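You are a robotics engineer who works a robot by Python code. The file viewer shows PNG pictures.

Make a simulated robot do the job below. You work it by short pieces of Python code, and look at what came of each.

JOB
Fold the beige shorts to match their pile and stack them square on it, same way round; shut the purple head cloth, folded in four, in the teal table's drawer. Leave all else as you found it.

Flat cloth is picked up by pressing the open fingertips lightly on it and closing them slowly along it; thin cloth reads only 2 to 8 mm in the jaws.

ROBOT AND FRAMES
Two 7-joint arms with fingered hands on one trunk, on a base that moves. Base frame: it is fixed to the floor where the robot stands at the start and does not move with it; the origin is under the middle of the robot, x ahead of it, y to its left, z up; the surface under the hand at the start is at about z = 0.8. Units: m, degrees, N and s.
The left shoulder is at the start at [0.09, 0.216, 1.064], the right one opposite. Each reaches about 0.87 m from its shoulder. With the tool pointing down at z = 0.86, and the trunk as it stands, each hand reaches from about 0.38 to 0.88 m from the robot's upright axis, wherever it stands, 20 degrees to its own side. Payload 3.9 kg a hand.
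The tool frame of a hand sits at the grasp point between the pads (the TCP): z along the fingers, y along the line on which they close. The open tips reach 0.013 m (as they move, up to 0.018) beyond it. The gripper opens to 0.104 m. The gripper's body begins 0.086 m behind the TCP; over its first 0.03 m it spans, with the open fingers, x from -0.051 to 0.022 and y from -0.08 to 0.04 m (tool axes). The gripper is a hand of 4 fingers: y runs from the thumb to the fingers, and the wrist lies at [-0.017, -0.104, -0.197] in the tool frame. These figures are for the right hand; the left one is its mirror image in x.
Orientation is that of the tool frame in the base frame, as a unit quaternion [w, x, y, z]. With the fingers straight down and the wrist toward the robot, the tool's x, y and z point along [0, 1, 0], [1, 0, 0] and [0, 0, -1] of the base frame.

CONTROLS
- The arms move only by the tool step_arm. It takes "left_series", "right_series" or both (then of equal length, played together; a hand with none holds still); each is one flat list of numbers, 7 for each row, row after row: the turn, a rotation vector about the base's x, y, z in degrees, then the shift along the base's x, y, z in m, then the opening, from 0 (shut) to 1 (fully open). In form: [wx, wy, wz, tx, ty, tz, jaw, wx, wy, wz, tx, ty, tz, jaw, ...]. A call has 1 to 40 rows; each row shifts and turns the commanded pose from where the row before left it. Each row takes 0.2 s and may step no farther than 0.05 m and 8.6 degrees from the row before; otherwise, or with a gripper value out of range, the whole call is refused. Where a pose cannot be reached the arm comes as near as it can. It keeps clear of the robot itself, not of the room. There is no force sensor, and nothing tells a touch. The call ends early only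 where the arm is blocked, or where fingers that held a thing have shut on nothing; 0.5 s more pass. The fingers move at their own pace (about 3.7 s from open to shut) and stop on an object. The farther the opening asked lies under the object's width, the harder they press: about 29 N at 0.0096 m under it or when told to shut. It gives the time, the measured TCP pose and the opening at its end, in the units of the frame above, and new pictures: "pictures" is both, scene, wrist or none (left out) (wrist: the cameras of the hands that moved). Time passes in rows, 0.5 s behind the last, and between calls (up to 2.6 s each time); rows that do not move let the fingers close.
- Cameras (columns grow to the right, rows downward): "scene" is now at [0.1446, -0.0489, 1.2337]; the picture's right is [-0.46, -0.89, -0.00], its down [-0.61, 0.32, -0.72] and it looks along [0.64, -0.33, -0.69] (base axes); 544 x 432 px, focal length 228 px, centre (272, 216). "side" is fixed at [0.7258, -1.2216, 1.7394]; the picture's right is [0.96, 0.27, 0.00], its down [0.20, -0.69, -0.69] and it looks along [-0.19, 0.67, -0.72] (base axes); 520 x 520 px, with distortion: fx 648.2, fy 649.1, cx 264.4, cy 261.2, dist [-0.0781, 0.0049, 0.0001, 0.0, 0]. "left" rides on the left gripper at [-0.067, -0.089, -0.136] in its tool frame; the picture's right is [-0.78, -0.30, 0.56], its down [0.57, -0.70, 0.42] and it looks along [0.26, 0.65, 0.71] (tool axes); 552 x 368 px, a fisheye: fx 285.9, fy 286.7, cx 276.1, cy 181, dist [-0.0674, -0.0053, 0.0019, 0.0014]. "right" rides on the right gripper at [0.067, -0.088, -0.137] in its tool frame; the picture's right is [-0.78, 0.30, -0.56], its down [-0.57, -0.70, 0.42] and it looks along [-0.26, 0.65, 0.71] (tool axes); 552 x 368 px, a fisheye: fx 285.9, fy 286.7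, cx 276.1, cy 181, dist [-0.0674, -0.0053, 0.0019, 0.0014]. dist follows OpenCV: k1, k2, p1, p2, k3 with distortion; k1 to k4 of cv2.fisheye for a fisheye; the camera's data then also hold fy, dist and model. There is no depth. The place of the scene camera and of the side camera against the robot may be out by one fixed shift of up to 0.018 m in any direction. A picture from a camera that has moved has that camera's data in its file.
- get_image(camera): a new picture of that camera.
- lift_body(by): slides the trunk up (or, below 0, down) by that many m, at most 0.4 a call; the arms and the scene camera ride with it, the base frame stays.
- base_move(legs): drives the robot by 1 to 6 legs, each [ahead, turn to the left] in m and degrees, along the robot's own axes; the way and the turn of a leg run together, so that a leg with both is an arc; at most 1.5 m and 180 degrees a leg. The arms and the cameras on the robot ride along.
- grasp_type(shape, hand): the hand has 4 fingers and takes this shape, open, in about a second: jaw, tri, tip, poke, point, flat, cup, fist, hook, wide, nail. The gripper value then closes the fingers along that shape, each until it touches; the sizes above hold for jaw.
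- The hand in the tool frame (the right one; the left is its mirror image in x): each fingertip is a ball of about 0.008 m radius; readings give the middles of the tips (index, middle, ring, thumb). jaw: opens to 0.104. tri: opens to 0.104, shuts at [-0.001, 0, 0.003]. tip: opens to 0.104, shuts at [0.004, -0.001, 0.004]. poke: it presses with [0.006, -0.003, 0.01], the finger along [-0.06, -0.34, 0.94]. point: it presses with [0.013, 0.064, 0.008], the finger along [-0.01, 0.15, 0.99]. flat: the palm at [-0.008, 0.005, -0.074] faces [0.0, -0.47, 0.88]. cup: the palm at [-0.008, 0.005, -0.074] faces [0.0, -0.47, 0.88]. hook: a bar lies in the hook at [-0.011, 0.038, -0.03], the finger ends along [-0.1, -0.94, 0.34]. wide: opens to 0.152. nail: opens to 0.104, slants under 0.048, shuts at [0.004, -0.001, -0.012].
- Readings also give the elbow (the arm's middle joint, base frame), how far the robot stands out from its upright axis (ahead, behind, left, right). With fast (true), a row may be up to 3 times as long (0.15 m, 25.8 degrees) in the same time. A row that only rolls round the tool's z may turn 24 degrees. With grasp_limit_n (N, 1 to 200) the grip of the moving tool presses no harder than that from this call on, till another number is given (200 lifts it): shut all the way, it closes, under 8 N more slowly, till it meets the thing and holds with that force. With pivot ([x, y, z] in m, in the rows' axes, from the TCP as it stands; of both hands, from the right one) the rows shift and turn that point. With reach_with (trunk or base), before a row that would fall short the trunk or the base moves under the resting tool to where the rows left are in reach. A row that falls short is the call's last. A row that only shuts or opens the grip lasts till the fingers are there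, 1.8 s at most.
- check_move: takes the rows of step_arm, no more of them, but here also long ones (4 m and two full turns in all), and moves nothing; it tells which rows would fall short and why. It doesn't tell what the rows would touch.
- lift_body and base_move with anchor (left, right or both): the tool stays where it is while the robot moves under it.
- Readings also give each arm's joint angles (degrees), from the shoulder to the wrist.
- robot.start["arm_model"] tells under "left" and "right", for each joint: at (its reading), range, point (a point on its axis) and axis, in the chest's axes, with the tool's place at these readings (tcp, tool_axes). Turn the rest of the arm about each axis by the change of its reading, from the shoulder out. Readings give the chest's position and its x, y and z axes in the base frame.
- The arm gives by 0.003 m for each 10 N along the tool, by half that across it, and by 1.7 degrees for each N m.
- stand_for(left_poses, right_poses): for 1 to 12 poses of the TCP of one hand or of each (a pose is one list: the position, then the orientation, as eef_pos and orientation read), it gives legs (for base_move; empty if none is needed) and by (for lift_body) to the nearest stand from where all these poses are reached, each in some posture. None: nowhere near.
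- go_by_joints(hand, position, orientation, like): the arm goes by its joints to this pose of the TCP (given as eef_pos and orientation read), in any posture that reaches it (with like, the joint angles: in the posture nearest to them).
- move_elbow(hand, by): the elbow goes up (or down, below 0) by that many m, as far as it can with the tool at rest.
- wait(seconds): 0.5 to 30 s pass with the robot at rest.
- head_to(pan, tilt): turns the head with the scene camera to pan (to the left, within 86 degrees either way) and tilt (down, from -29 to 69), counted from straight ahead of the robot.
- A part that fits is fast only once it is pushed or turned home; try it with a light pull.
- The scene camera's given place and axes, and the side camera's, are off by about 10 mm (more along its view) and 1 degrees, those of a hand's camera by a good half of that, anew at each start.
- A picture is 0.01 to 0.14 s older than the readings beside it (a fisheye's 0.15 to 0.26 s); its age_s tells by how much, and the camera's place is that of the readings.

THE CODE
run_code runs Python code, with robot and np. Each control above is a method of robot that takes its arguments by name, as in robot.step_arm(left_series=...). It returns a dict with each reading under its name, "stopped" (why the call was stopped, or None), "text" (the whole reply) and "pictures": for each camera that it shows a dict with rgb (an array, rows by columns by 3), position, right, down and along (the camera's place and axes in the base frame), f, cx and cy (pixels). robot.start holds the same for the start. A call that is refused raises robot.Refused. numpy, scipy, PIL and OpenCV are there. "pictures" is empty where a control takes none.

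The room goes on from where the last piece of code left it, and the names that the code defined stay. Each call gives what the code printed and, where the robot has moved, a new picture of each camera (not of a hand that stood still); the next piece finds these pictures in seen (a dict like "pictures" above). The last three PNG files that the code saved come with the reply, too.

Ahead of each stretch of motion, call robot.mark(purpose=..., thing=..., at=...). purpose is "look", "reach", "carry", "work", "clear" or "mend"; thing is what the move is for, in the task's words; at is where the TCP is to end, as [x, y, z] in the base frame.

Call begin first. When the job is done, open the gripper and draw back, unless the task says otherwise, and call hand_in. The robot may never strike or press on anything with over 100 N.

Request:
begin()

```text
The code runs in /workdir/runs/start0.
clock: 0.0
left_eef_pos: [0.6078, -0.0294, 0.9629]
left_orientation: [-0.003, 0.706, 0.708, 0.0]
left_opening: 0.1037
left_shape: jaw
left_fingertips: [[-0.0119, 0.0593, 0.0027], [0.0106, 0.0604, 0.0046], [0.0354, 0.0603, 0.0004], [-0.0003, -0.0604, 0.0009]]
left_joint angles: [102.1, 43.6, -76.8, 81.9, -104.8, 77.1, -117.3]
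left_elbow: [0.3551, 0.295, 1.155]
right_eef_pos: [0.3462, -0.4998, 0.9844]
right_orientation: [0.004, 0.708, 0.706, 0.003]
right_opening: 0.1037
right_shape: jaw
right_fingertips: [[0.0118, 0.0596, 0.0032], [-0.0111, 0.0595, 0.0038], [-0.0354, 0.0587, 0.0005], [0.0001, -0.0594, 0.0014]]
right_joint angles: [-28.9, 61.3, 66.4, 131.3, 86.5, -95.1, 9.8]
right_elbow: [-0.0209, -0.484, 0.9439]
trunk travel left (down, up): [-0.492, 0.448]
robot x, y, heading: [-0.0016, -0.0005, 0.0]
stands out: [0.68, 0.24, 0.36, 0.56]
chest position: [0.0002, -0.0001, 1.0397]
chest axes: [[1.0, 0.0, -0.0001], [0.0, 1.0, 0.0001], [0.0001, -0.0001, 1.0]]
head pan, tilt: [-27.3, 43.8]
at 0 s; pictures: scene, right, left, side
```

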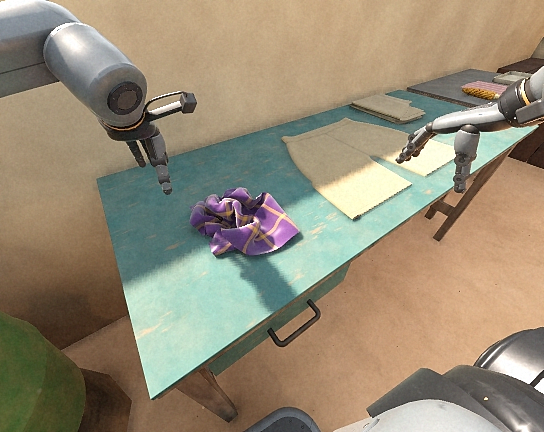

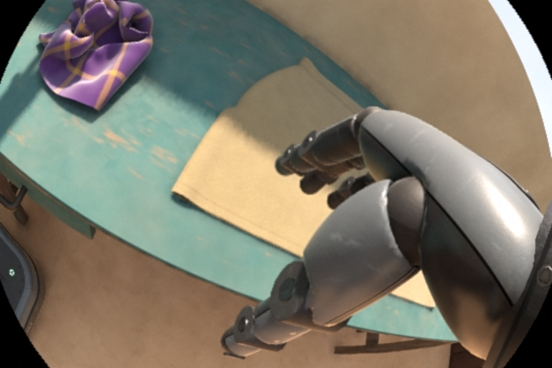

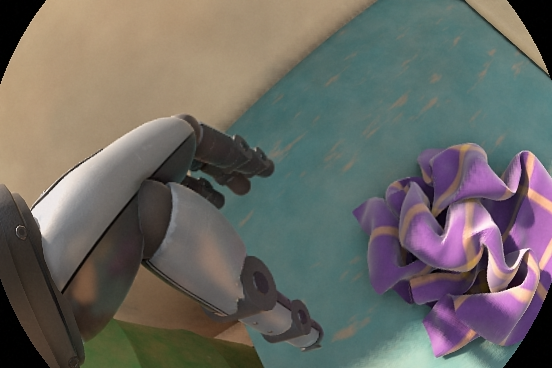

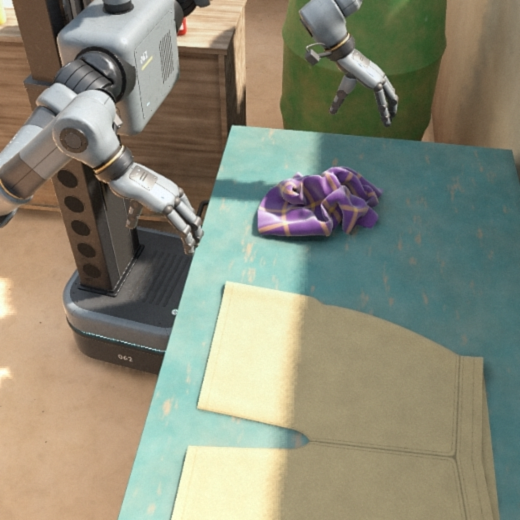

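```python
import numpy as np, cv2, json
from PIL import Image
print(robot.start.keys())
for k,v in robot.start.items():
    if k not in ('pictures','text'): print(k, v)
for c,p in robot.start['pictures'].items():
    print(c,{k:(v if k!='rgb' else v.shape) for k,v in p.items()})
def up(img,s=3): return cv2.resize(img,None,fx=s,fy=s,interpolation=cv2.INTER_CUBIC)
def save(img,name): Image.fromarray(img).save(name)
save(up(robot.start['pictures']['scene']['rgb'],3),'s0.png')
save(up(robot.start['pictures']['side']['rgb'],2.5),'d0.png')
import os; print(os.getcwd(), os.listdir('.'))
```

```text
dict_keys(['stopped', 'text', 'clock', 'left_eef_pos', 'left_orientation', 'left_opening', 'left_shape', 'left_fingertips', 'left_joint angles', 'left_elbow', 'right_eef_pos', 'right_orientation', 'right_opening', 'right_shape', 'right_fingertips', 'right_joint angles', 'right_elbow', 'trunk travel left (down, up)', 'robot x, y, heading', 'stands out', 'chest position', 'chest axes', 'head pan, tilt', 'pictures', 'arm_model'])
stopped None
clock 0.0
left_eef_pos [0.6078, -0.0294, 0.9629]
left_orientation [-0.003, 0.706, 0.708, 0.0]
left_opening 0.1037
left_shape jaw
left_fingertips [[-0.0119, 0.0593, 0.0027], [0.0106, 0.0604, 0.0046], [0.0354, 0.0603, 0.0004], [-0.0003, -0.0604, 0.0009]]
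left_joint angles [102.1, 43.6, -76.8, 81.9, -104.8, 77.1, -117.3]
left_elbow [0.3551, 0.295, 1.155]
right_eef_pos [0.3462, -0.4998, 0.9844]
right_orientation [0.004, 0.708, 0.706, 0.003]
right_opening 0.1037
right_shape jaw
right_fingertips [[0.0118, 0.0596, 0.0032], [-0.0111, 0.0595, 0.0038], [-0.0354, 0.0587, 0.0005], [0.0001, -0.0594, 0.0014]]
right_joint angles [-28.9, 61.3, 66.4, 131.3, 86.5, -95.1, 9.8]
right_elbow [-0.0209, -0.484, 0.9439]
trunk travel left (down, up) [-0.492, 0.448]
robot x, y, heading [-0.0016, -0.0005, 0.0]
stands out [0.68, 0.24, 0.36, 0.56]
chest position [0.0002, -0.0001, 1.0397]
chest axes [[1.0, 0.0, -0.0001], [0.0, 1.0, 0.0001], [0.0001, -0.0001, 1.0]]
head pan, tilt [-27.3, 43.8]
arm_model {'left': {'at': [102.1, 43.6, -76.77, 81.93, -104.8, 77.07, -117.28], 'range': [[-66.0, 170.0], [-23.0, 147.0], [-147.0, 147.0], [2.0, 144.0], [-164.0, 164.0], [-115.0, 115.0], [-172.0, 172.0]], 'point': [[0.0699, 0.1537, 0.0001], [0.0899, 0.2159, 0.0238], [0.1659, 0.2479, 0.0508], [0.3544, 0.2951, 0.115], [0.4326, 0.2155, 0.1333], [0.5035, -0.0132, 0.1204], [0.5364, -0.0129, 0.0764]], 'axis': [[0.0, -0.9554, -0.2954], [-0.2097, -0.2888, 0.9341], [-0.8757, -0.3694, -0.3108], [0.3037, 0.079, -0.9495], [-0.4945, 0.8649, -0.0862], [0.7098, 0.4591, 0.5343], [-0.5996, -0.0044, 0.8003]], 'slides': [False, False, False, False, False, False, False], 'tcp': [0.6074, -0.029, -0.0765], 'tool_axes': [[-0.0032, 1.0, 0.0031], [1.0, 0.0032, -0.0027], [-0.0027, 0.003, -1.0]]}, 'right': {'at': [-28.88, 61.26, 66.36, 131.28, 86.54, -95.09, 9.83], 'range': [[-66.0, 170.0], [-23.0, 147.0], [-147.0, 147.0], [2.0, 144.0], [-164.0, 164.0], [-115.0, 115.0], [-172.0, 172.0]], 'point': [[0.0699, -0.1534, 0.0001], [0.0599, -0.2221, 0.0026], [0.0298, -0.2959, -0.0317], [-0.0208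, -0.4836, -0.0956], [0.0634, -0.4944, -0.0209], [0.2394, -0.5158, 0.1406], [0.2729, -0.5159, 0.097]], 'axis': [[0.0, -0.9553, 0.2957], [-0.8757, 0.1428, 0.4613], [-0.3469, -0.8505, -0.3954], [-0.6675, -0.0722, 0.7411], [0.724, 0.1695, 0.6686], [0.1332, -0.9855, 0.1055], [0.6099, -0.0024, -0.7925]], 'slides': [False, False, False, False, False, False, False], 'tcp': [0.3459, -0.4995, -0.0549], 'tool_axes': [[0.0021, 1.0, -0.0014], [0.9999, -0.002, 0.0102], [0.0102, -0.0014, -0.9999]]}}
scene {'position': array([ 0.1446, -0.0489,  1.2337]), 'right': array([-4.581e-01, -8.889e-01, -1.000e-04]), 'down': array([-0.615,  0.317, -0.722]), 'along': array([ 0.6418, -0.3307, -0.6919]), 'f': 227.9, 'cx': 272.0, 'cy': 216.0, 'age_s': 0.015, 'rgb': (432, 544, 3)}
right {'position': array([ 0.2554, -0.4322,  1.1193]), 'right': array([ 0.2911, -0.7751,  0.5609]), 'down': array([-0.6983, -0.5728, -0.4292]), 'along': array([ 0.6539, -0.2668, -0.708 ]), 'f': 285.9, 'cx': 276.1, 'cy': 181.0, 'fy': 286.7, 'dist': array([-0.0674, -0.0053,  0.0019,  0.0014]), 'model': 'fisheye', 'age_s': 0.184, 'rgb': (368, 552, 3)}
left {'position': array([ 0.5199, -0.0976,  1.0991]), 'right': array([-0.2953, -0.7758, -0.5576]), 'down': array([-0.7057,  0.5706, -0.42  ]), 'along': array([ 0.644 ,  0.2695, -0.716 ]), 'f': 285.9, 'cx': 276.1, 'cy': 181.0, 'fy': 286.7, 'dist': array([-0.0674, -0.0053,  0.0019,  0.0014]), 'model': 'fisheye', 'age_s': 0.196, 'rgb': (368, 552, 3)}
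side {'position': array([ 0.7258, -1.2216,  1.7394]), 'right': array([0.9617, 0.2741, 0.    ]), 'down': array([ 0.1972, -0.6917, -0.6947]), 'along': array([-0.1905,  0.6681, -0.7193]), 'f': 648.2, 'cx': 264.4, 'cy': 261.2, 'fy': 649.1, 'dist': array([-0.0781,  0.0049,  0.0001,  0.    ,  0.    ]), 'model': 'radial', 'age_s': 0.121, 'rgb': (520, 520, 3)}
/workdir/runs/start0 ['now.json', '.link', 's0.png', '.new', '.mark', 'd0.png', '.shown', 'printed.txt', 'pics']
at 0 s; pictures: s0.png, d0.png
```

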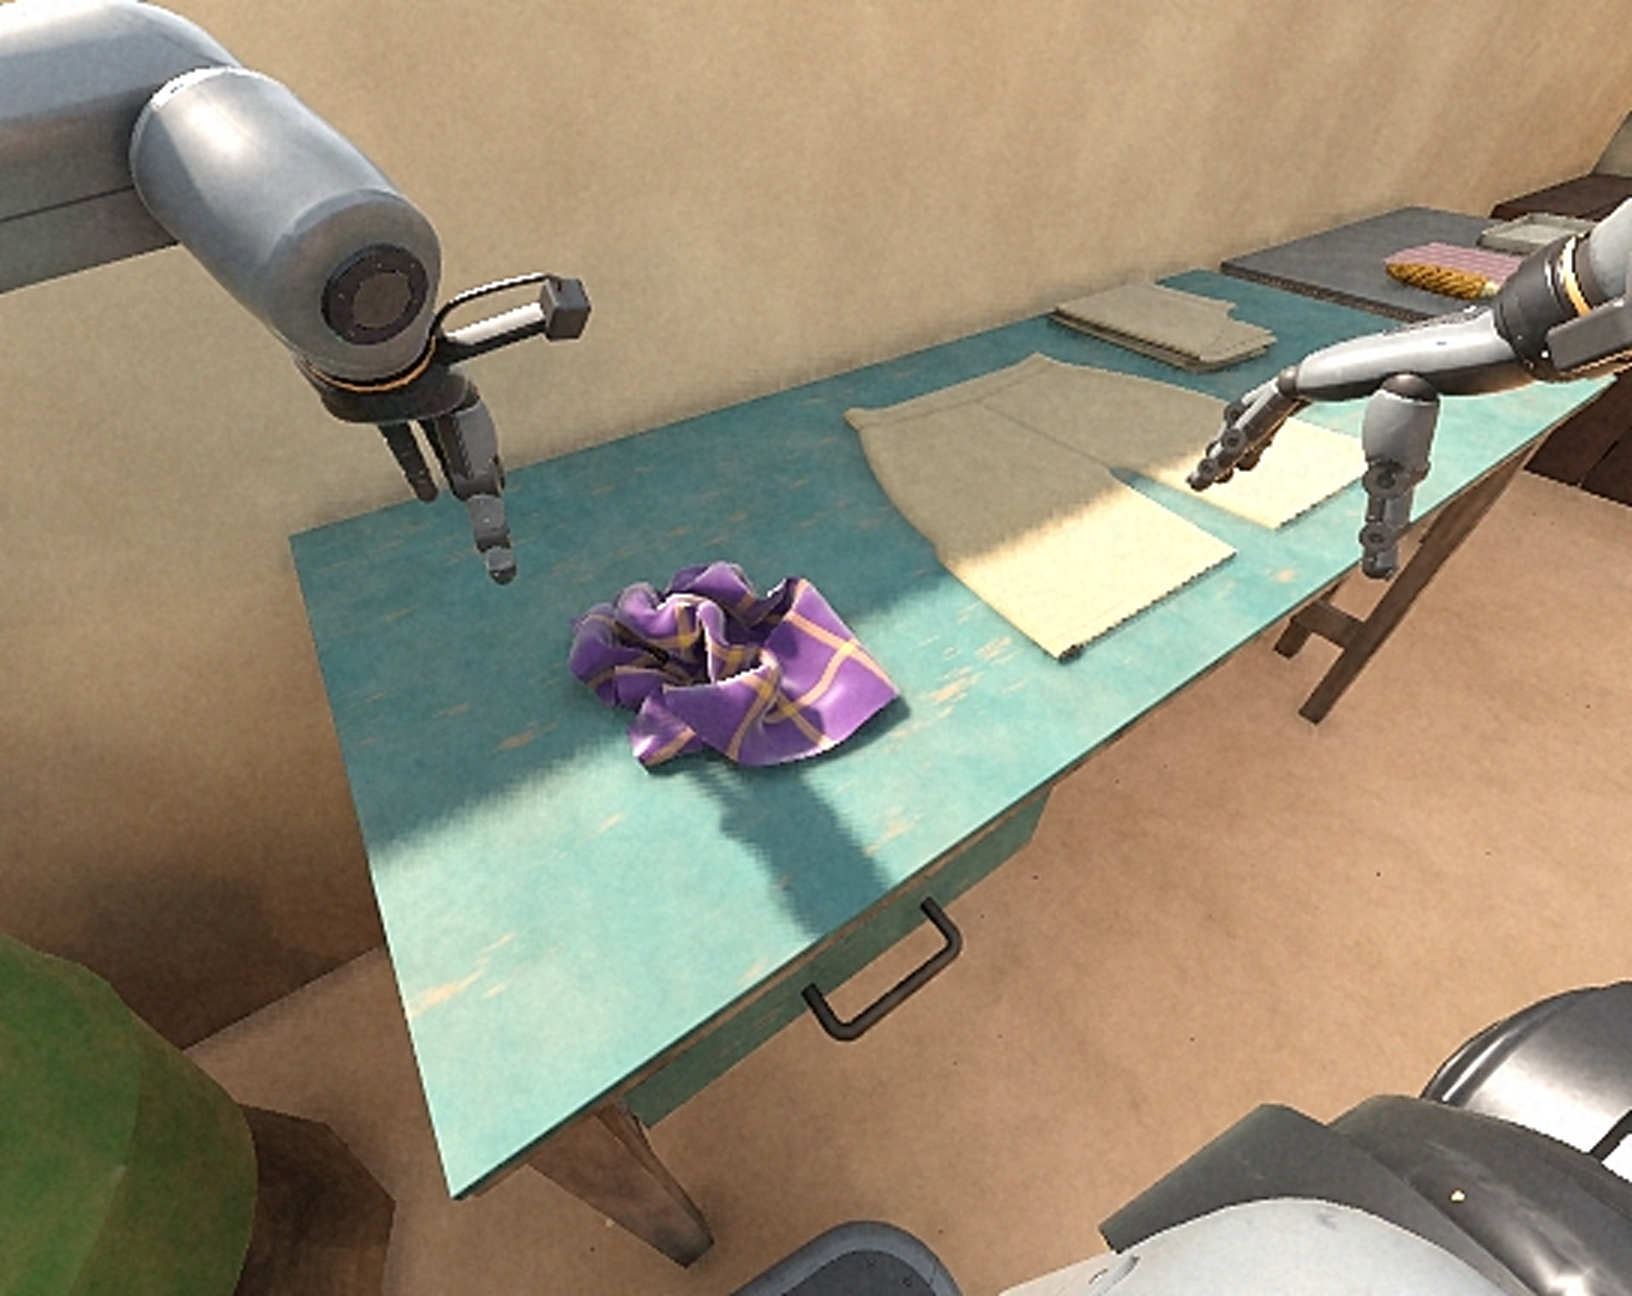

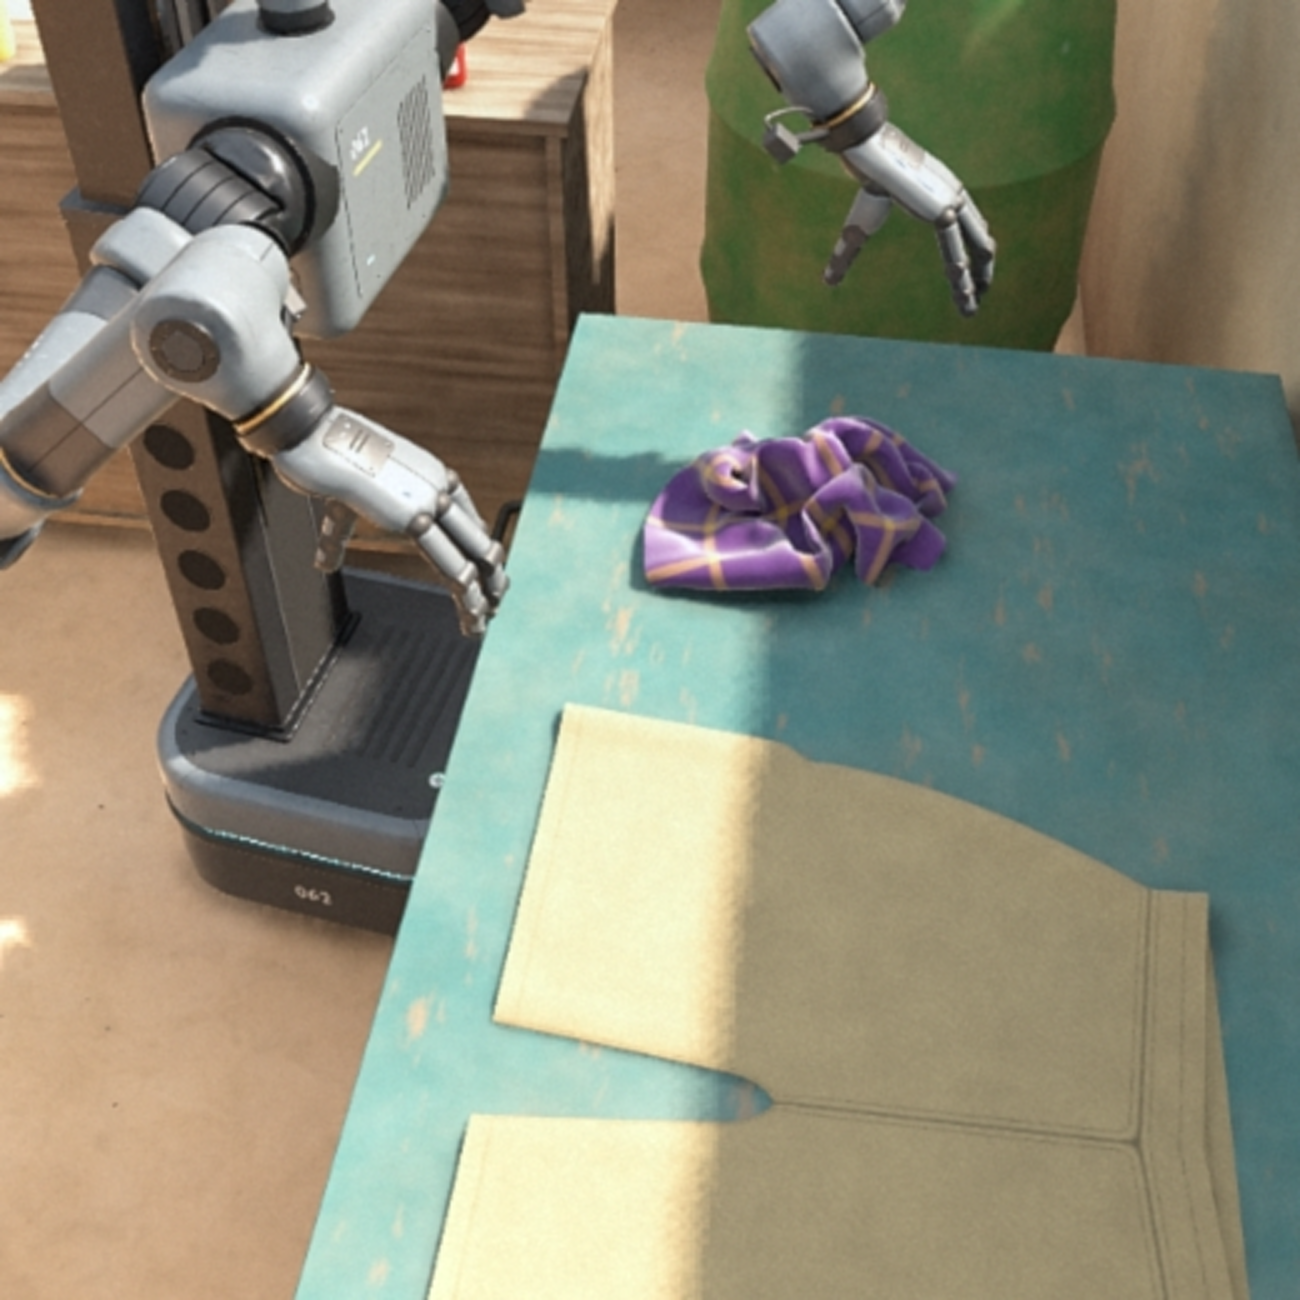

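```python
from scipy.spatial.transform import Rotation as Rot
def proj(cam,P):
    P=np.asarray(P,float); d=P-cam['position']
    x=d@cam['right']; y=d@cam['down']; z=d@cam['along']
    fx=cam['f']; fy=cam.get('fy',fx); m=cam.get('model')
    if m=='fisheye':
        r=np.hypot(x,y); th=np.arctan2(r,z); k=cam['dist']
        td=th*(1+k[0]*th**2+k[1]*th**4+k[2]*th**6+k[3]*th**8)
        s=td/np.maximum(r,1e-9); u=x*s; v=y*s
        bad=th>1.35
    else:
        bad=z<0.02; z=np.where(bad,1,z)
        u=x/z; v=y/z
        if m=='radial':
            k=cam['dist']; r2=u*u+v*v; bad=bad|(r2>1)
            s=1+k[0]*r2+k[1]*r2**2+k[4]*r2**3
            u,v=u*s+2*k[2]*u*v+k[3]*(r2+2*u*u), v*s+k[2]*(r2+2*v*v)+2*k[3]*u*v
    U=np.where(bad,-1e4,cam['cx']+fx*u); V=np.where(bad,-1e4,cam['cy']+fy*v)
    return np.stack([U,V],-1)
def ray(cam,u,v):
    fx=cam['f']; fy=cam.get('fy',fx); m=cam.get('model')
    K=np.array([[fx,0,cam['cx']],[0,fy,cam['cy']],[0,0,1.]])
    if m=='fisheye':
        a=(u-cam['cx'])/fx; b=(v-cam['cy'])/fy; td=np.hypot(a,b); k=cam['dist']; th=td
        for _ in range(30): th=td/(1+k[0]*th**2+k[1]*th**4+k[2]*th**6+k[3]*th**8)
        l=np.array([a/max(td,1e-9)*np.sin(th),b/max(td,1e-9)*np.sin(th),np.cos(th)])
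    elif m=='radial':
        p=cv2.undistortPoints(np.array([[[u,v]]],float),K,np.asarray(cam['dist'],float))[0,0]; l=np.array([p[0],p[1],1])
    else: l=np.array([(u-cam['cx'])/fx,(v-cam['cy'])/fy,1])
    d=l[0]*cam['right']+l[1]*cam['down']+l[2]*cam['along']; return d/np.linalg.norm(d)
def bp(cam,u,v,z=0.8):
    d=ray(cam,u,v); t=(z-cam['position'][2])/d[2]; return cam['position']+t*d
def tri(obs):
    A=np.zeros((3,3)); b=np.zeros(3); L=[]
    for cam,u,v in obs:
        d=ray(cam,u,v); M=np.eye(3)-np.outer(d,d); A+=M; b+=M@cam['position']; L.append((M,cam['position']))
    P=np.linalg.solve(A,b); return P,[round(float(np.linalg.norm(M@(P-o))),4) for M,o in L]
def ortho(cam,x0,x1,y0,y1,z=0.8,ppm=1500,grid=0.05,lab=True):
    # image up = +x, image left = +y
    W=int((y1-y0)*ppm); H=int((x1-x0)*ppm)
    ys=y1-(np.arange(W)+.5)/ppm; xs=x1-(np.arange(H)+.5)/ppm
    X,Y=np.meshgrid(xs,ys,indexing='ij'); P=np.stack([X,Y,np.full_like(X,z)],-1)
    uv=proj(cam,P).astype(np.float32)
    im=cv2.remap(cam['rgb'],uv[...,0],uv[...,1],cv2.INTER_CUBIC)
    if grid:
        ov=im.copy()
        for x in np.arange(np.ceil(x0/grid),np.floor(x1/grid)+1)*grid:
            r=int((x1-x)*ppm); cv2.line(ov,(0,r),(W,r),(255,255,255),1)
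        for y in np.arange(np.ceil(y0/grid),np.floor(y1/grid)+1)*grid:
            c=int((y1-y)*ppm); cv2.line(ov,(c,0),(c,H),(255,255,255),1)
        im=cv2.addWeighted(im,0.75,ov,0.25,0)
        if lab:
            for x in np.arange(np.ceil(x0/grid),np.floor(x1/grid)+1)*grid:
                cv2.putText(im,'%.2f'%x,(2,int((x1-x)*ppm)-2),0,0.4,(255,0,0),1)
            for y in np.arange(np.ceil(y0/grid),np.floor(y1/grid)+1)*grid:
                cv2.putText(im,'%.2f'%y,(int((y1-y)*ppm)-18,12),0,0.4,(255,0,0),1)
    return im
S0=robot.start['pictures']
np.set_printoptions(precision=4,suppress=True)
sc,sd=S0['scene'],S0['side']
pts={'tabNL':((452/3,1197/3),(579/2.5,313/2.5)),'tabFL':((290/3,537/3),(1279/2.5,375/2.5)),'hemLL':((1060/3,657/3),(566/2.5,704/2.5)),'hemLR':((1236/3,552/3),(495/2.5,1019/2.5)),'hemRL':((1277/3,527/3),(470/2.5,1115/2.5)),'waistL':((846/3,411/3),(1208/2.5,893/2.5)),'crotch':((1110/3,468/3),(774/2.5,1103/2.5))}
for k,(a,b) in pts.items():
    a=np.array(a)-1/3;b=np.array(b)-.3
    print(k,tri([(sc,*a),(sd,*b)]),bp(sc,*a),bp(sd,*b))
save(ortho(sc,0.25,1.1,-1.7,0.3,ppm=800,grid=0.1),'o1.png')
save(ortho(sd,0.25,1.1,-1.0,0.3,ppm=1100,grid=0.1),'o2.png')
```

```text
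tabNL (array([0.2719, 0.0807, 0.8102]), [0.0045, 0.0045]) [0.2789 0.0869 0.8   ] [0.2644 0.09   0.8   ]
tabFL (array([0.9549, 0.1741, 0.8078]), [0.0017, 0.0017]) [0.9731 0.1799 0.8   ] [0.956  0.1829 0.8   ]
hemLL (array([ 0.4257, -0.4339,  0.8147]), [0.0012, 0.0012]) [ 0.4367 -0.447   0.8   ] [ 0.4199 -0.4221  0.8   ]
hemLR (array([ 0.466 , -0.7094,  0.8107]), [0.0002, 0.0002]) [ 0.4744 -0.726   0.8   ] [ 0.4628 -0.7035  0.8   ]
hemRL (array([ 0.4749, -0.7815,  0.8148]), [0.0006, 0.0006]) [ 0.486  -0.8078  0.8   ] [ 0.4714 -0.7742  0.8   ]
waistL (array([ 0.9119, -0.49  ,  0.8277]), [0.0021, 0.0021]) [ 0.968  -0.5202  0.8   ] [ 0.916  -0.4699  0.8   ]
crotch (array([ 0.6565, -0.719 ,  0.8119]), [0.0004, 0.0004]) [ 0.6714 -0.7379  0.8   ] [ 0.6553 -0.7127  0.8   ]
at 0 s; pictures: o1.png, o2.png
```

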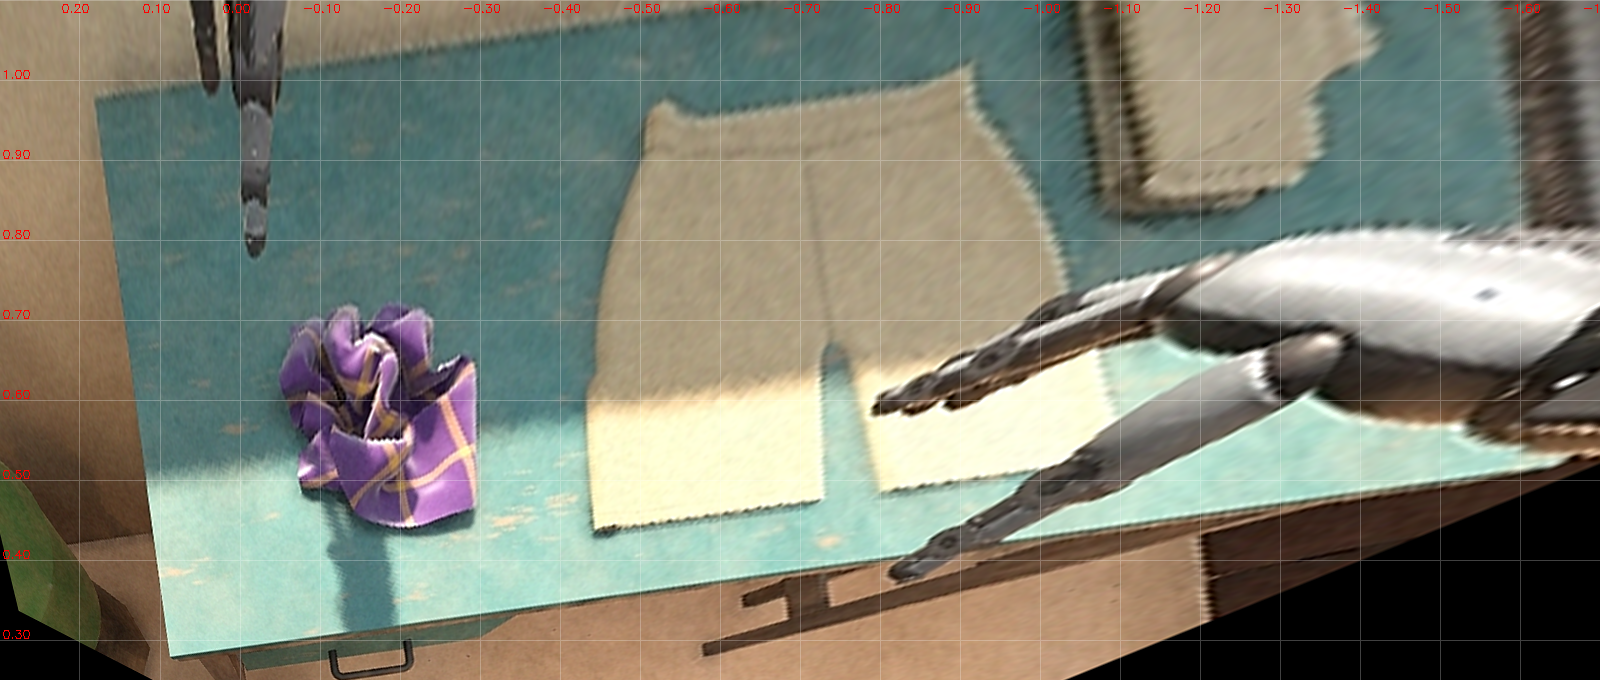

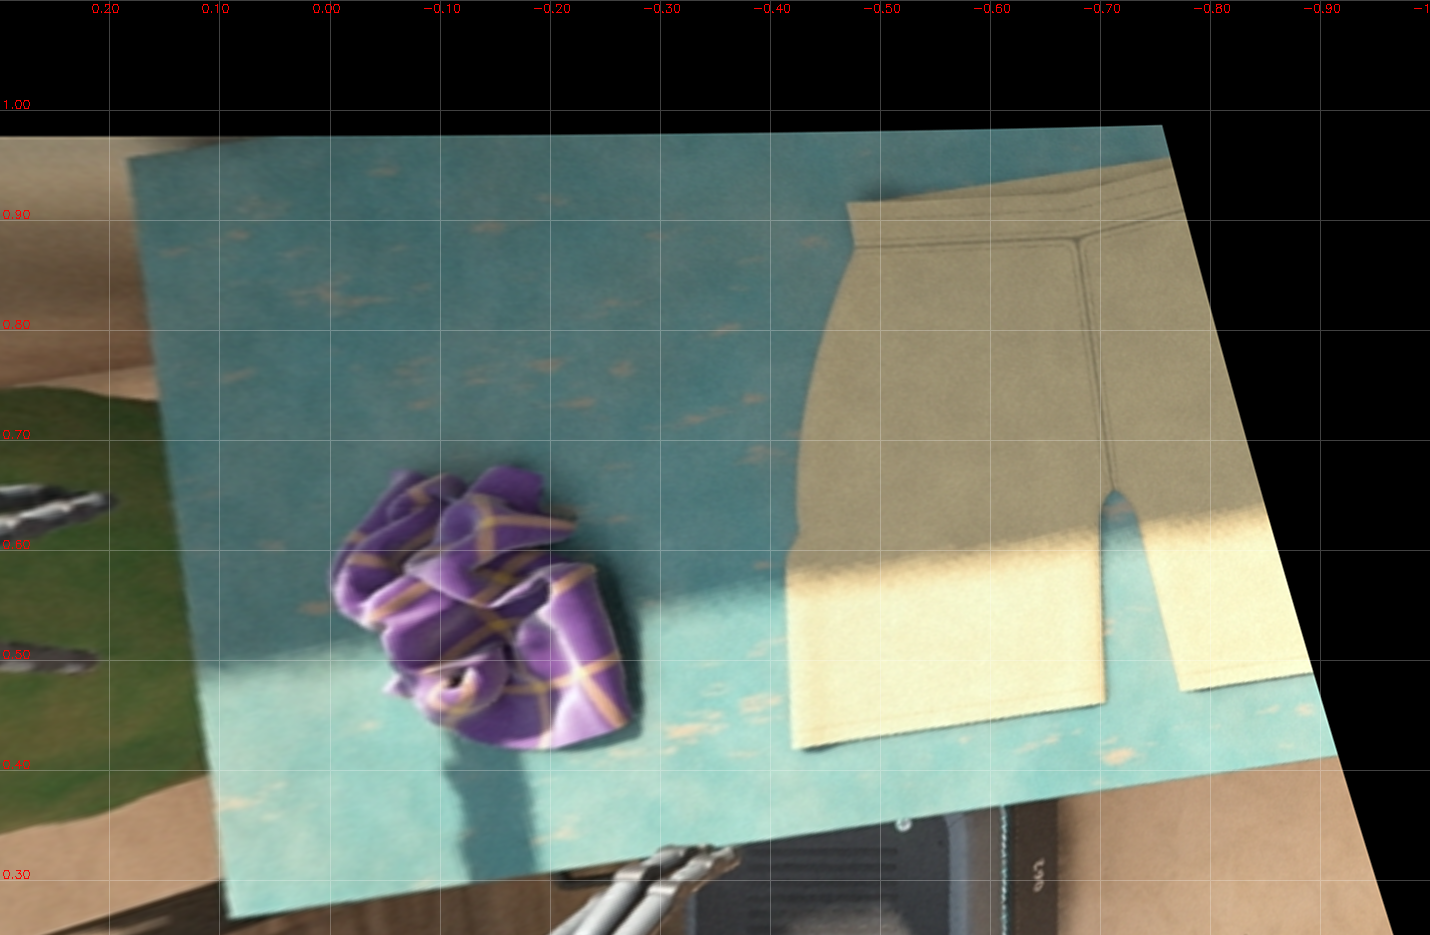

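```python
def avg(camname,n=6):
    ims=[]
    for i in range(n):
        r=robot.get_image(camera=camname); c=r['pictures'][camname]; ims.append(c['rgb'].astype(float))
    c=dict(c); c['rgb']=np.clip(np.mean(ims,0),0,255).astype(np.uint8); return c
a=avg('scene',8)
print(a['position'])
save(up(a['rgb'][70:150,330:470],10),'p.png')
save(ortho(a,0.65,1.25,-1.6,-0.9,z=0.835,ppm=1500,grid=0.05),'o1.png')
r=robot.get_image(camera='scene'); print(r['text'])
```

```text
[ 0.1446 -0.0489  1.2337]
taken
at 0 s; pictures: p.png, o1.png
```

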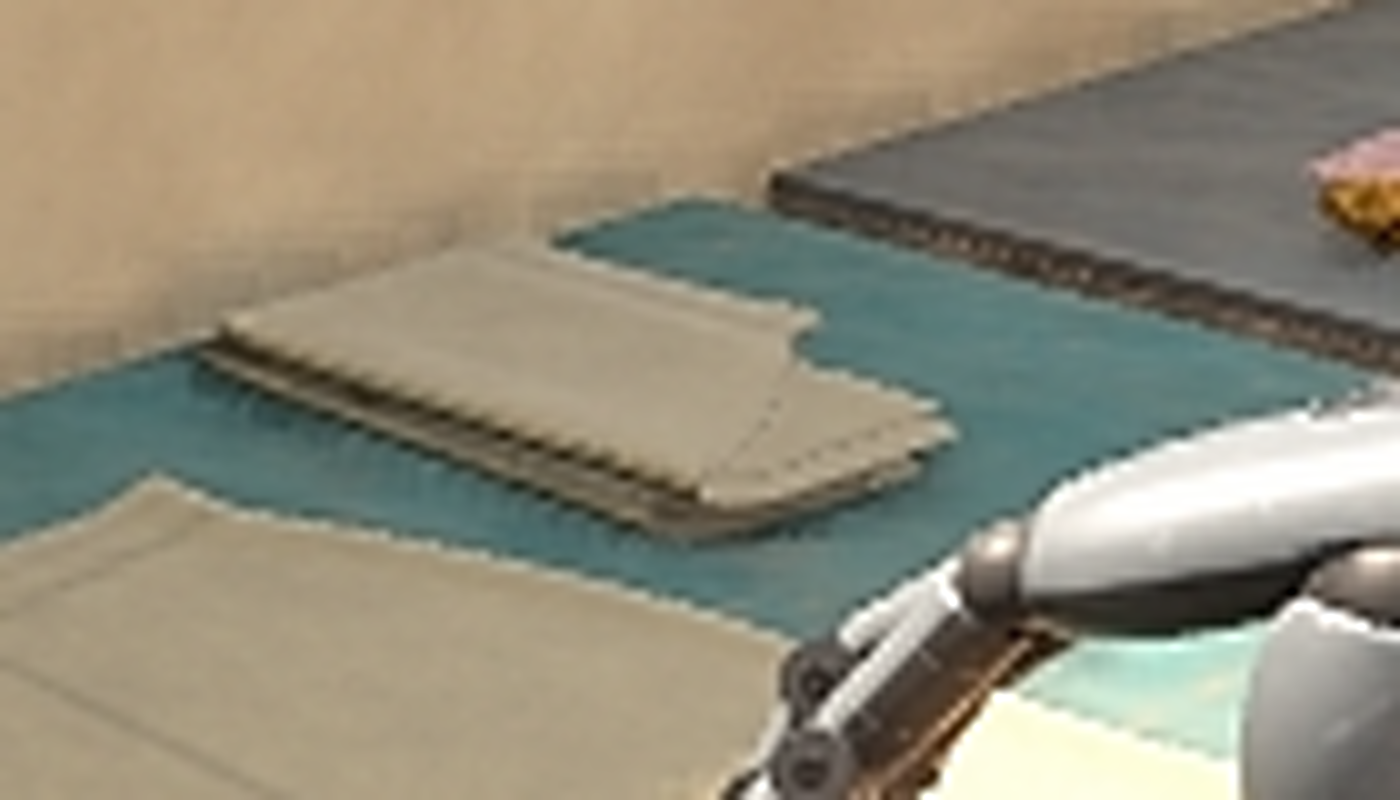

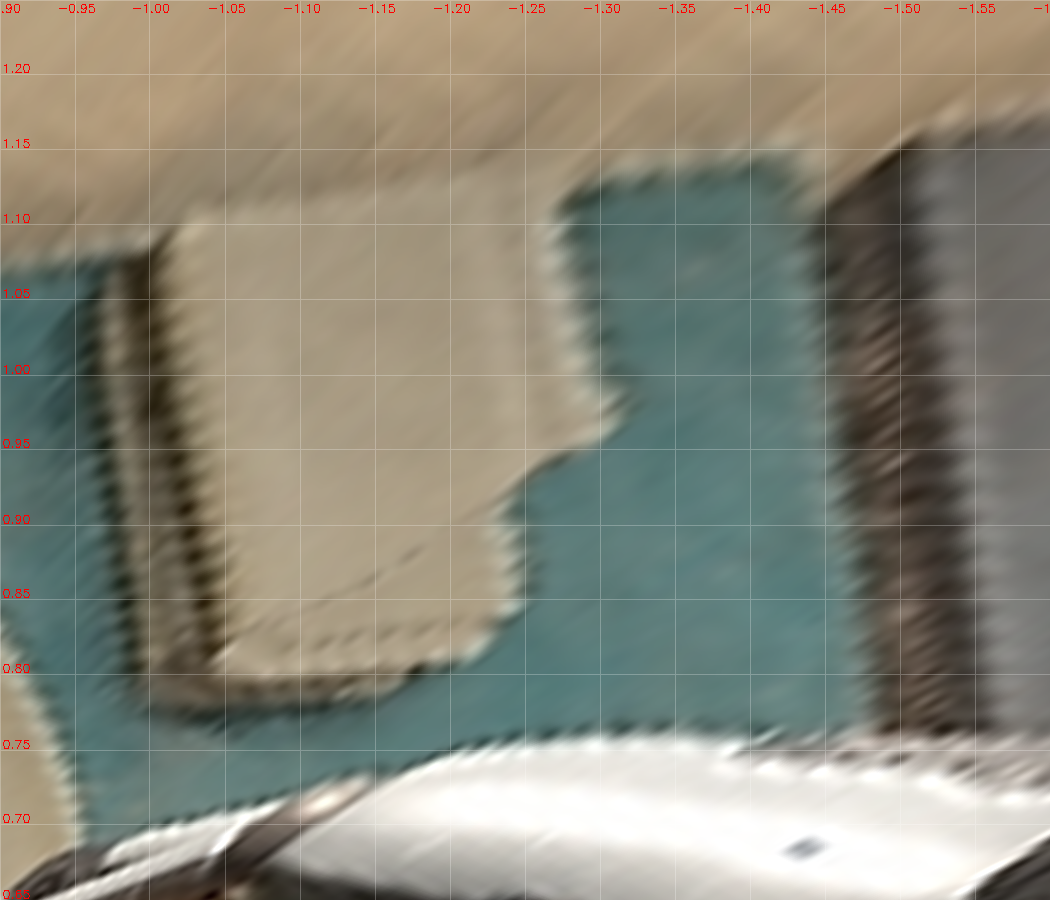

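```python
robot.mark(purpose="look",thing="floor on the way to the beige shorts",at=[0.346,-0.5,0.984])
r=robot.head_to(pan=-80,tilt=38)
print(r['text'])
S1=r['pictures']['scene']
save(up(S1['rgb'],2.5),'s.png')
```

```text
clock: 1.6
left_eef_pos: [0.6078, -0.0294, 0.9629]
left_orientation: [-0.003, 0.706, 0.708, 0.0]
left_opening: 0.1037
left_shape: jaw
left_fingertips: [[-0.0119, 0.0593, 0.0027], [0.0106, 0.0604, 0.0046], [0.0354, 0.0603, 0.0004], [-0.0003, -0.0604, 0.0009]]
left_joint angles: [102.1, 43.6, -76.8, 81.9, -104.8, 77.1, -117.3]
left_elbow: [0.3551, 0.295, 1.155]
right_eef_pos: [0.3462, -0.4998, 0.9844]
right_orientation: [0.004, 0.708, 0.706, 0.003]
right_opening: 0.1037
right_shape: jaw
right_fingertips: [[0.0118, 0.0596, 0.0032], [-0.0111, 0.0595, 0.0038], [-0.0354, 0.0587, 0.0005], [0.0001, -0.0594, 0.0014]]
right_joint angles: [-28.9, 61.3, 66.4, 131.3, 86.5, -95.1, 9.8]
right_elbow: [-0.0209, -0.484, 0.9439]
trunk travel left (down, up): [-0.492, 0.448]
robot x, y, heading: [-0.0016, -0.0005, 0.0]
stands out: [0.68, 0.24, 0.36, 0.56]
chest position: [0.0002, -0.0001, 1.0397]
chest axes: [[1.0, 0.0, -0.0001], [0.0, 1.0, 0.0002], [0.0001, -0.0002, 1.0]]
head pan, tilt: [-80.1, 38.0]
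at 2 s; pictures: scene, side, s.png
```

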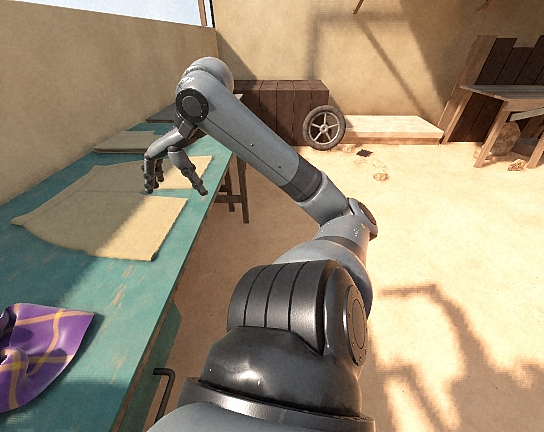

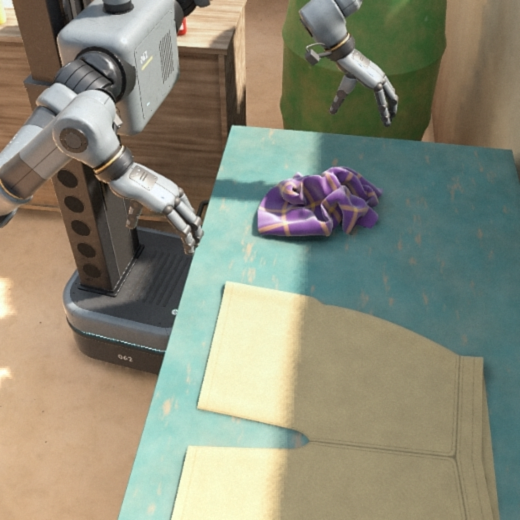

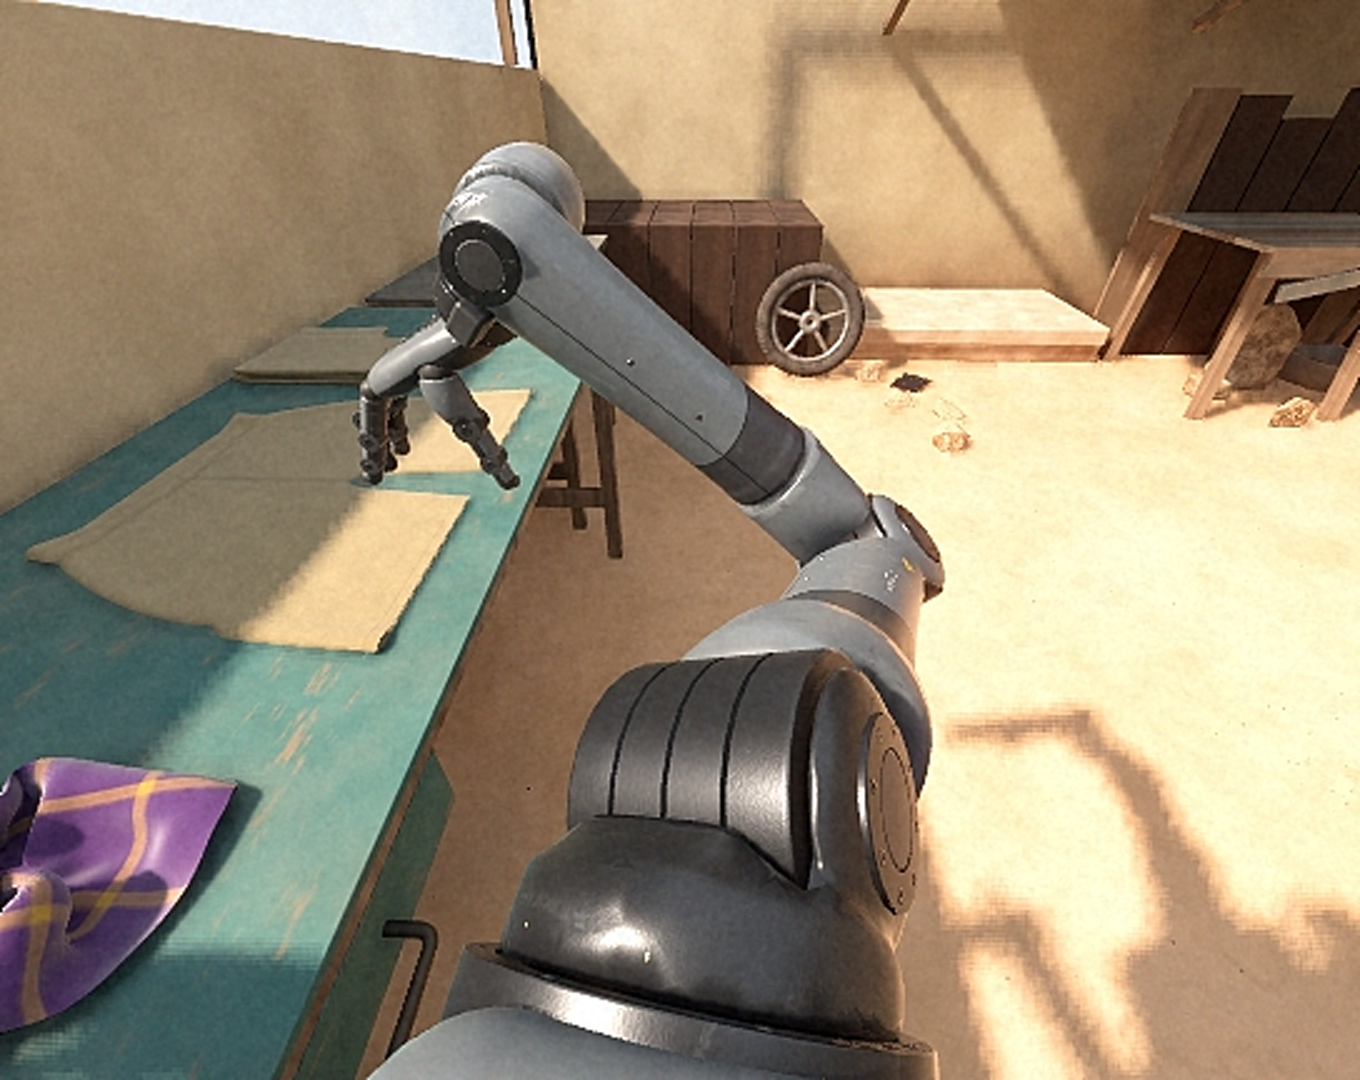

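```python
from scipy.optimize import least_squares
AM=robot.start['arm_model']
def rotm(ax,a):
    ax=np.asarray(ax,float); ax=ax/np.linalg.norm(ax)
    K=np.array([[0,-ax[2],ax[1]],[ax[2],0,-ax[0]],[-ax[1],ax[0],0]]); return np.eye(3)+np.sin(a)*K+(1-np.cos(a))*K@K
def fk(h,q,full=False):
    m=AM[h]; R=np.eye(3); t=np.zeros(3); pts=[]; axs=[]
    for i in range(7):
        p=np.array(m['point'][i]); a=np.array(m['axis'][i]); pts.append(R@p+t); axs.append(R@a)
        Ri=rotm(a,np.radians(q[i]-m['at'][i])); t=R@(p-Ri@p)+t; R=R@Ri
    P=R@np.array(m['tcp'])+t; RT=R@np.array(m['tool_axes']).T
    return (P,RT,np.array(pts),np.array(axs)) if full else (P,RT)
def ik(h,P,R,q0,it=60,margin=4):
    lo=np.array(AM[h]['range'])[:,0]+margin; hi=np.array(AM[h]['range'])[:,1]-margin
    q=np.clip(np.array(q0,float),lo,hi)
    for k in range(it):
        p,r,pts,axs=fk(h,q,True)
        e=np.r_[P-p,0.2*Rot.from_matrix(R@r.T).as_rotvec()]
        if np.linalg.norm(e)<5e-4: break
        J=np.vstack([np.cross(axs,p-pts).T,0.2*axs.T]); free=np.ones(7)
        for _ in range(3):
            Jf=J*free; dq=Jf.T@np.linalg.solve(Jf@Jf.T+4e-4*np.eye(6),e)
            blk=((q<=lo)&(dq<0))|((q>=hi)&(dq>0))
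            if not blk.any(): break
            free[blk]=0
        s=np.abs(dq).max(); dq=dq*min(1,0.3/max(s,1e-9)); q=np.clip(q+np.degrees(dq),lo,hi)
    return q,np.linalg.norm(e)
RD=np.array([[0,1,0],[1,0,0],[0,0,-1.]]).T
def Rz(a): return rotm([0,0,1],np.radians(a))
def Rtool(yaw,pitch=0,roll=0):
    # yaw about vertical; pitch>0: fingers point more forward (wrist lower, toward the robot); roll about forward axis
    return Rz(yaw)@rotm([1,0,0],np.radians(roll))@rotm([0,1,0],np.radians(-pitch))@RD
for nm,(u,v,z) in {'leg':(700/3,1250/3,0),'barrelstand':(392/3,1200/3,0.1),'basefront':(870/3,1222/3,0.25),'rleg':(1310/3,720/3,0)}.items(): print(nm,bp(sc,u,v,z))
print('base corner side',bp(sd,160/2.5,740/2.5,0.22),bp(sd,400/2.5,835/2.5,0.22), 'chest front bottom',bp(sd,345/2.5,335/2.5,0.87))
# pile triangulation from two head poses is poor; table edge line:
for z in (0.80,0.81):
    e=[bp(sc,452/3,1197/3,z),bp(sc,1050/3,780/3,z),bp(sc,1610/3,385/3,z),bp(sd,579/2.5,313/2.5,z),bp(sd,296/2.5,1298/2.5,z),bp(S1,272/2.5,1078/2.5,z),bp(S1,582/2.5,380/2.5,z)]
    print(np.array(e))
for h in('left','right'): print(h,fk(h,AM[h]['at'],True)[2])
```

```text
leg [0.31   0.0433 0.    ]
barrelstand [0.5264 0.3749 0.1   ]
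basefront [ 0.2123 -0.151   0.25  ]
rleg [ 0.5398 -1.5582  0.    ]
base corner side [-0.2368 -0.1268  0.22  ] [ 0.1091 -0.1813  0.22  ] chest front bottom [ 0.1017 -0.1008  0.87  ]
[[ 0.2782  0.0865  0.8   ]
 [ 0.3357 -0.3482  0.8   ]
 [ 0.5072 -1.6034  0.8   ]
 [ 0.2656  0.0889  0.8   ]
 [ 0.4148 -0.9156  0.8   ]
 [ 0.3119 -0.1373  0.8   ]
 [ 0.4477 -1.1458  0.8   ]]
[[ 0.2752  0.0834  0.81  ]
 [ 0.3313 -0.3413  0.81  ]
 [ 0.4988 -1.5676  0.81  ]
 [ 0.2705  0.075   0.81  ]
 [ 0.4181 -0.9188  0.81  ]
 [ 0.3065 -0.1367  0.81  ]
 [ 0.4392 -1.1225  0.81  ]]
left [[ 0.0699  0.1537  0.0001]
 [ 0.0899  0.2159  0.0238]
 [ 0.1659  0.2479  0.0508]
 [ 0.3544  0.2951  0.115 ]
 [ 0.4326  0.2155  0.1333]
 [ 0.5035 -0.0132  0.1204]
 [ 0.5364 -0.0129  0.0764]]
right [[ 0.0699 -0.1534  0.0001]
 [ 0.0599 -0.2221  0.0026]
 [ 0.0298 -0.2959 -0.0317]
 [-0.0208 -0.4836 -0.0956]
 [ 0.0634 -0.4944 -0.0209]
 [ 0.2394 -0.5158  0.1406]
 [ 0.2729 -0.5159  0.097 ]]
at 2 s; pictures: none, as the robot has not moved
```

```python
def q2R(q): return Rot.from_quat([q[1],q[2],q[3],q[0]]).as_matrix()
def R2q(R):
    x,y,z,w=Rot.from_matrix(R).as_quat(); return [float(w),float(x),float(y),float(z)]
ST=r
def cur(h): return np.array(ST[h+'_eef_pos']),q2R(ST[h+'_orientation'])
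def rows_from(P0,R0,poses):
    out=[]
    for P,R,j in poses:
        w=np.degrees(Rot.from_matrix(R@R0.T).as_rotvec()); out+= [float(a) for a in np.r_[w,np.asarray(P)-P0,j]]
        P0,R0=np.asarray(P,float),R
    return out
def rel(stand,u,v,z,yaw,pitch=0,roll=0):
    su,sv,hd,lift=stand; p=Rz(-hd)@np.array([u-su,v-sv,0]); p[2]=z-lift
    return p,Rtool(yaw-hd,pitch,roll),1.0
def fold1(stand,ug,half,yaws,n=5):
    out=[rel(stand,ug,-0.846-half,0.92,yaws[0])]
    for a in np.linspace(0,np.pi,n):
        out.append(rel(stand,ug,-0.846-half*np.cos(a),0.82+0.6*half*np.sin(a),yaws[0]+(yaws[1]-yaws[0])*a/np.pi))
    return out
for stand in [(-0.2,-0.88,0,0.0),(-0.2,-0.88,0,0.15),(-0.2,-0.82,-15,0.15)]:
    L=fold1(stand,0.50,0.19,(-75,-75)); Rr=fold1(stand,0.13,0.30,(80,80))
    c=robot.check_move(left_series=rows_from(*cur('left'),L),right_series=rows_from(*cur('right'),Rr))
    print(stand,c['text'][:900]); print()
print(c.keys())
```

```text
(-0.2, -0.88, 0, 0.0) left hand would fall short: row 1, 2, 3, 4, 5, 6 (row 1: joint 7 at its end (1 is at the shoulder); short by 0.076 m and 35.0 degrees; another posture of the arm reaches the last pose; with reach_with the robot looks for a place from which the rows are in reach)
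right hand would fall short: row 5, 6 (row 5: joint 2 at its end (1 is at the shoulder); short by 0.193 m and 0.0 degrees; another posture of the arm reaches the last pose; with reach_with the robot looks for a place from which the rows are in reach)
left fingertips at the last pose, as now bent (base frame): [[0.703, 0.164, 0.817], [0.726, 0.169, 0.816], [0.749, 0.175, 0.82], [0.684, 0.282, 0.819]]
right fingertips at the last pose, as now bent (base frame): [[0.328, 0.394, 0.817], [0.351, 0.391, 0.816], [0.374, 0.386, 0.82], [0.319, 0.275, 0.819]]

(-0.2, -0.88, 0, 0.15) left hand would fall short: row 1, 2, 3, 4, 5, 6 (row 1: joint 7 at its end (1 is at the shoulder); short by 0.113 m and 34.0 degrees; another posture of the arm reaches the last pose; with reach_with the robot looks for a place from which the rows are in reach)
right hand would fall short: row 3, 4, 5, 6 (row 3: joint 1, 4 at its end (1 is at the shoulder); short by 0.045 m and 0.0 degrees; another posture of the arm reaches the last pose; with reach_with the robot looks for a place from which the rows are in reach)
left fingertips at the last pose, as now bent (base frame): [[0.703, 0.164, 0.667], [0.726, 0.169, 0.666], [0.749, 0.175, 0.67], [0.684, 0.282, 0.669]]
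right fingertips at the last pose, as now bent (base frame): [[0.328, 0.394, 0.667], [0.351, 0.391, 0.666], [0.374, 0.386, 0.67], [0.319, 0.275, 0.669]]

(-0.2, -0.82, -15, 0.15) left hand would fall short: row 1, 2, 3, 4, 5, 6 (row 1: joint 7 at its end (1 is at the shoulder); short by 0.093 m and 24.0 degrees; another posture of the arm reaches the last pose; with reach_with the robot looks for a place from which the rows are in reach)
left fingertips at the last pose, as now bent (base frame): [[0.653, 0.283, 0.667], [0.673, 0.293, 0.666], [0.694, 0.305, 0.67], [0.603, 0.392, 0.669]]
right fingertips at the last pose, as now bent (base frame): [[0.231, 0.408, 0.667], [0.253, 0.411, 0.666], [0.277, 0.412, 0.67], [0.253, 0.291, 0.669]]

dict_keys(['stopped', 'text', 'left hand would fall short', 'left fingertips at the last pose, as now bent (base frame)', 'right fingertips at the last pose, as now bent (base frame)', 'pictures'])
at 2 s; pictures: scene, side
```

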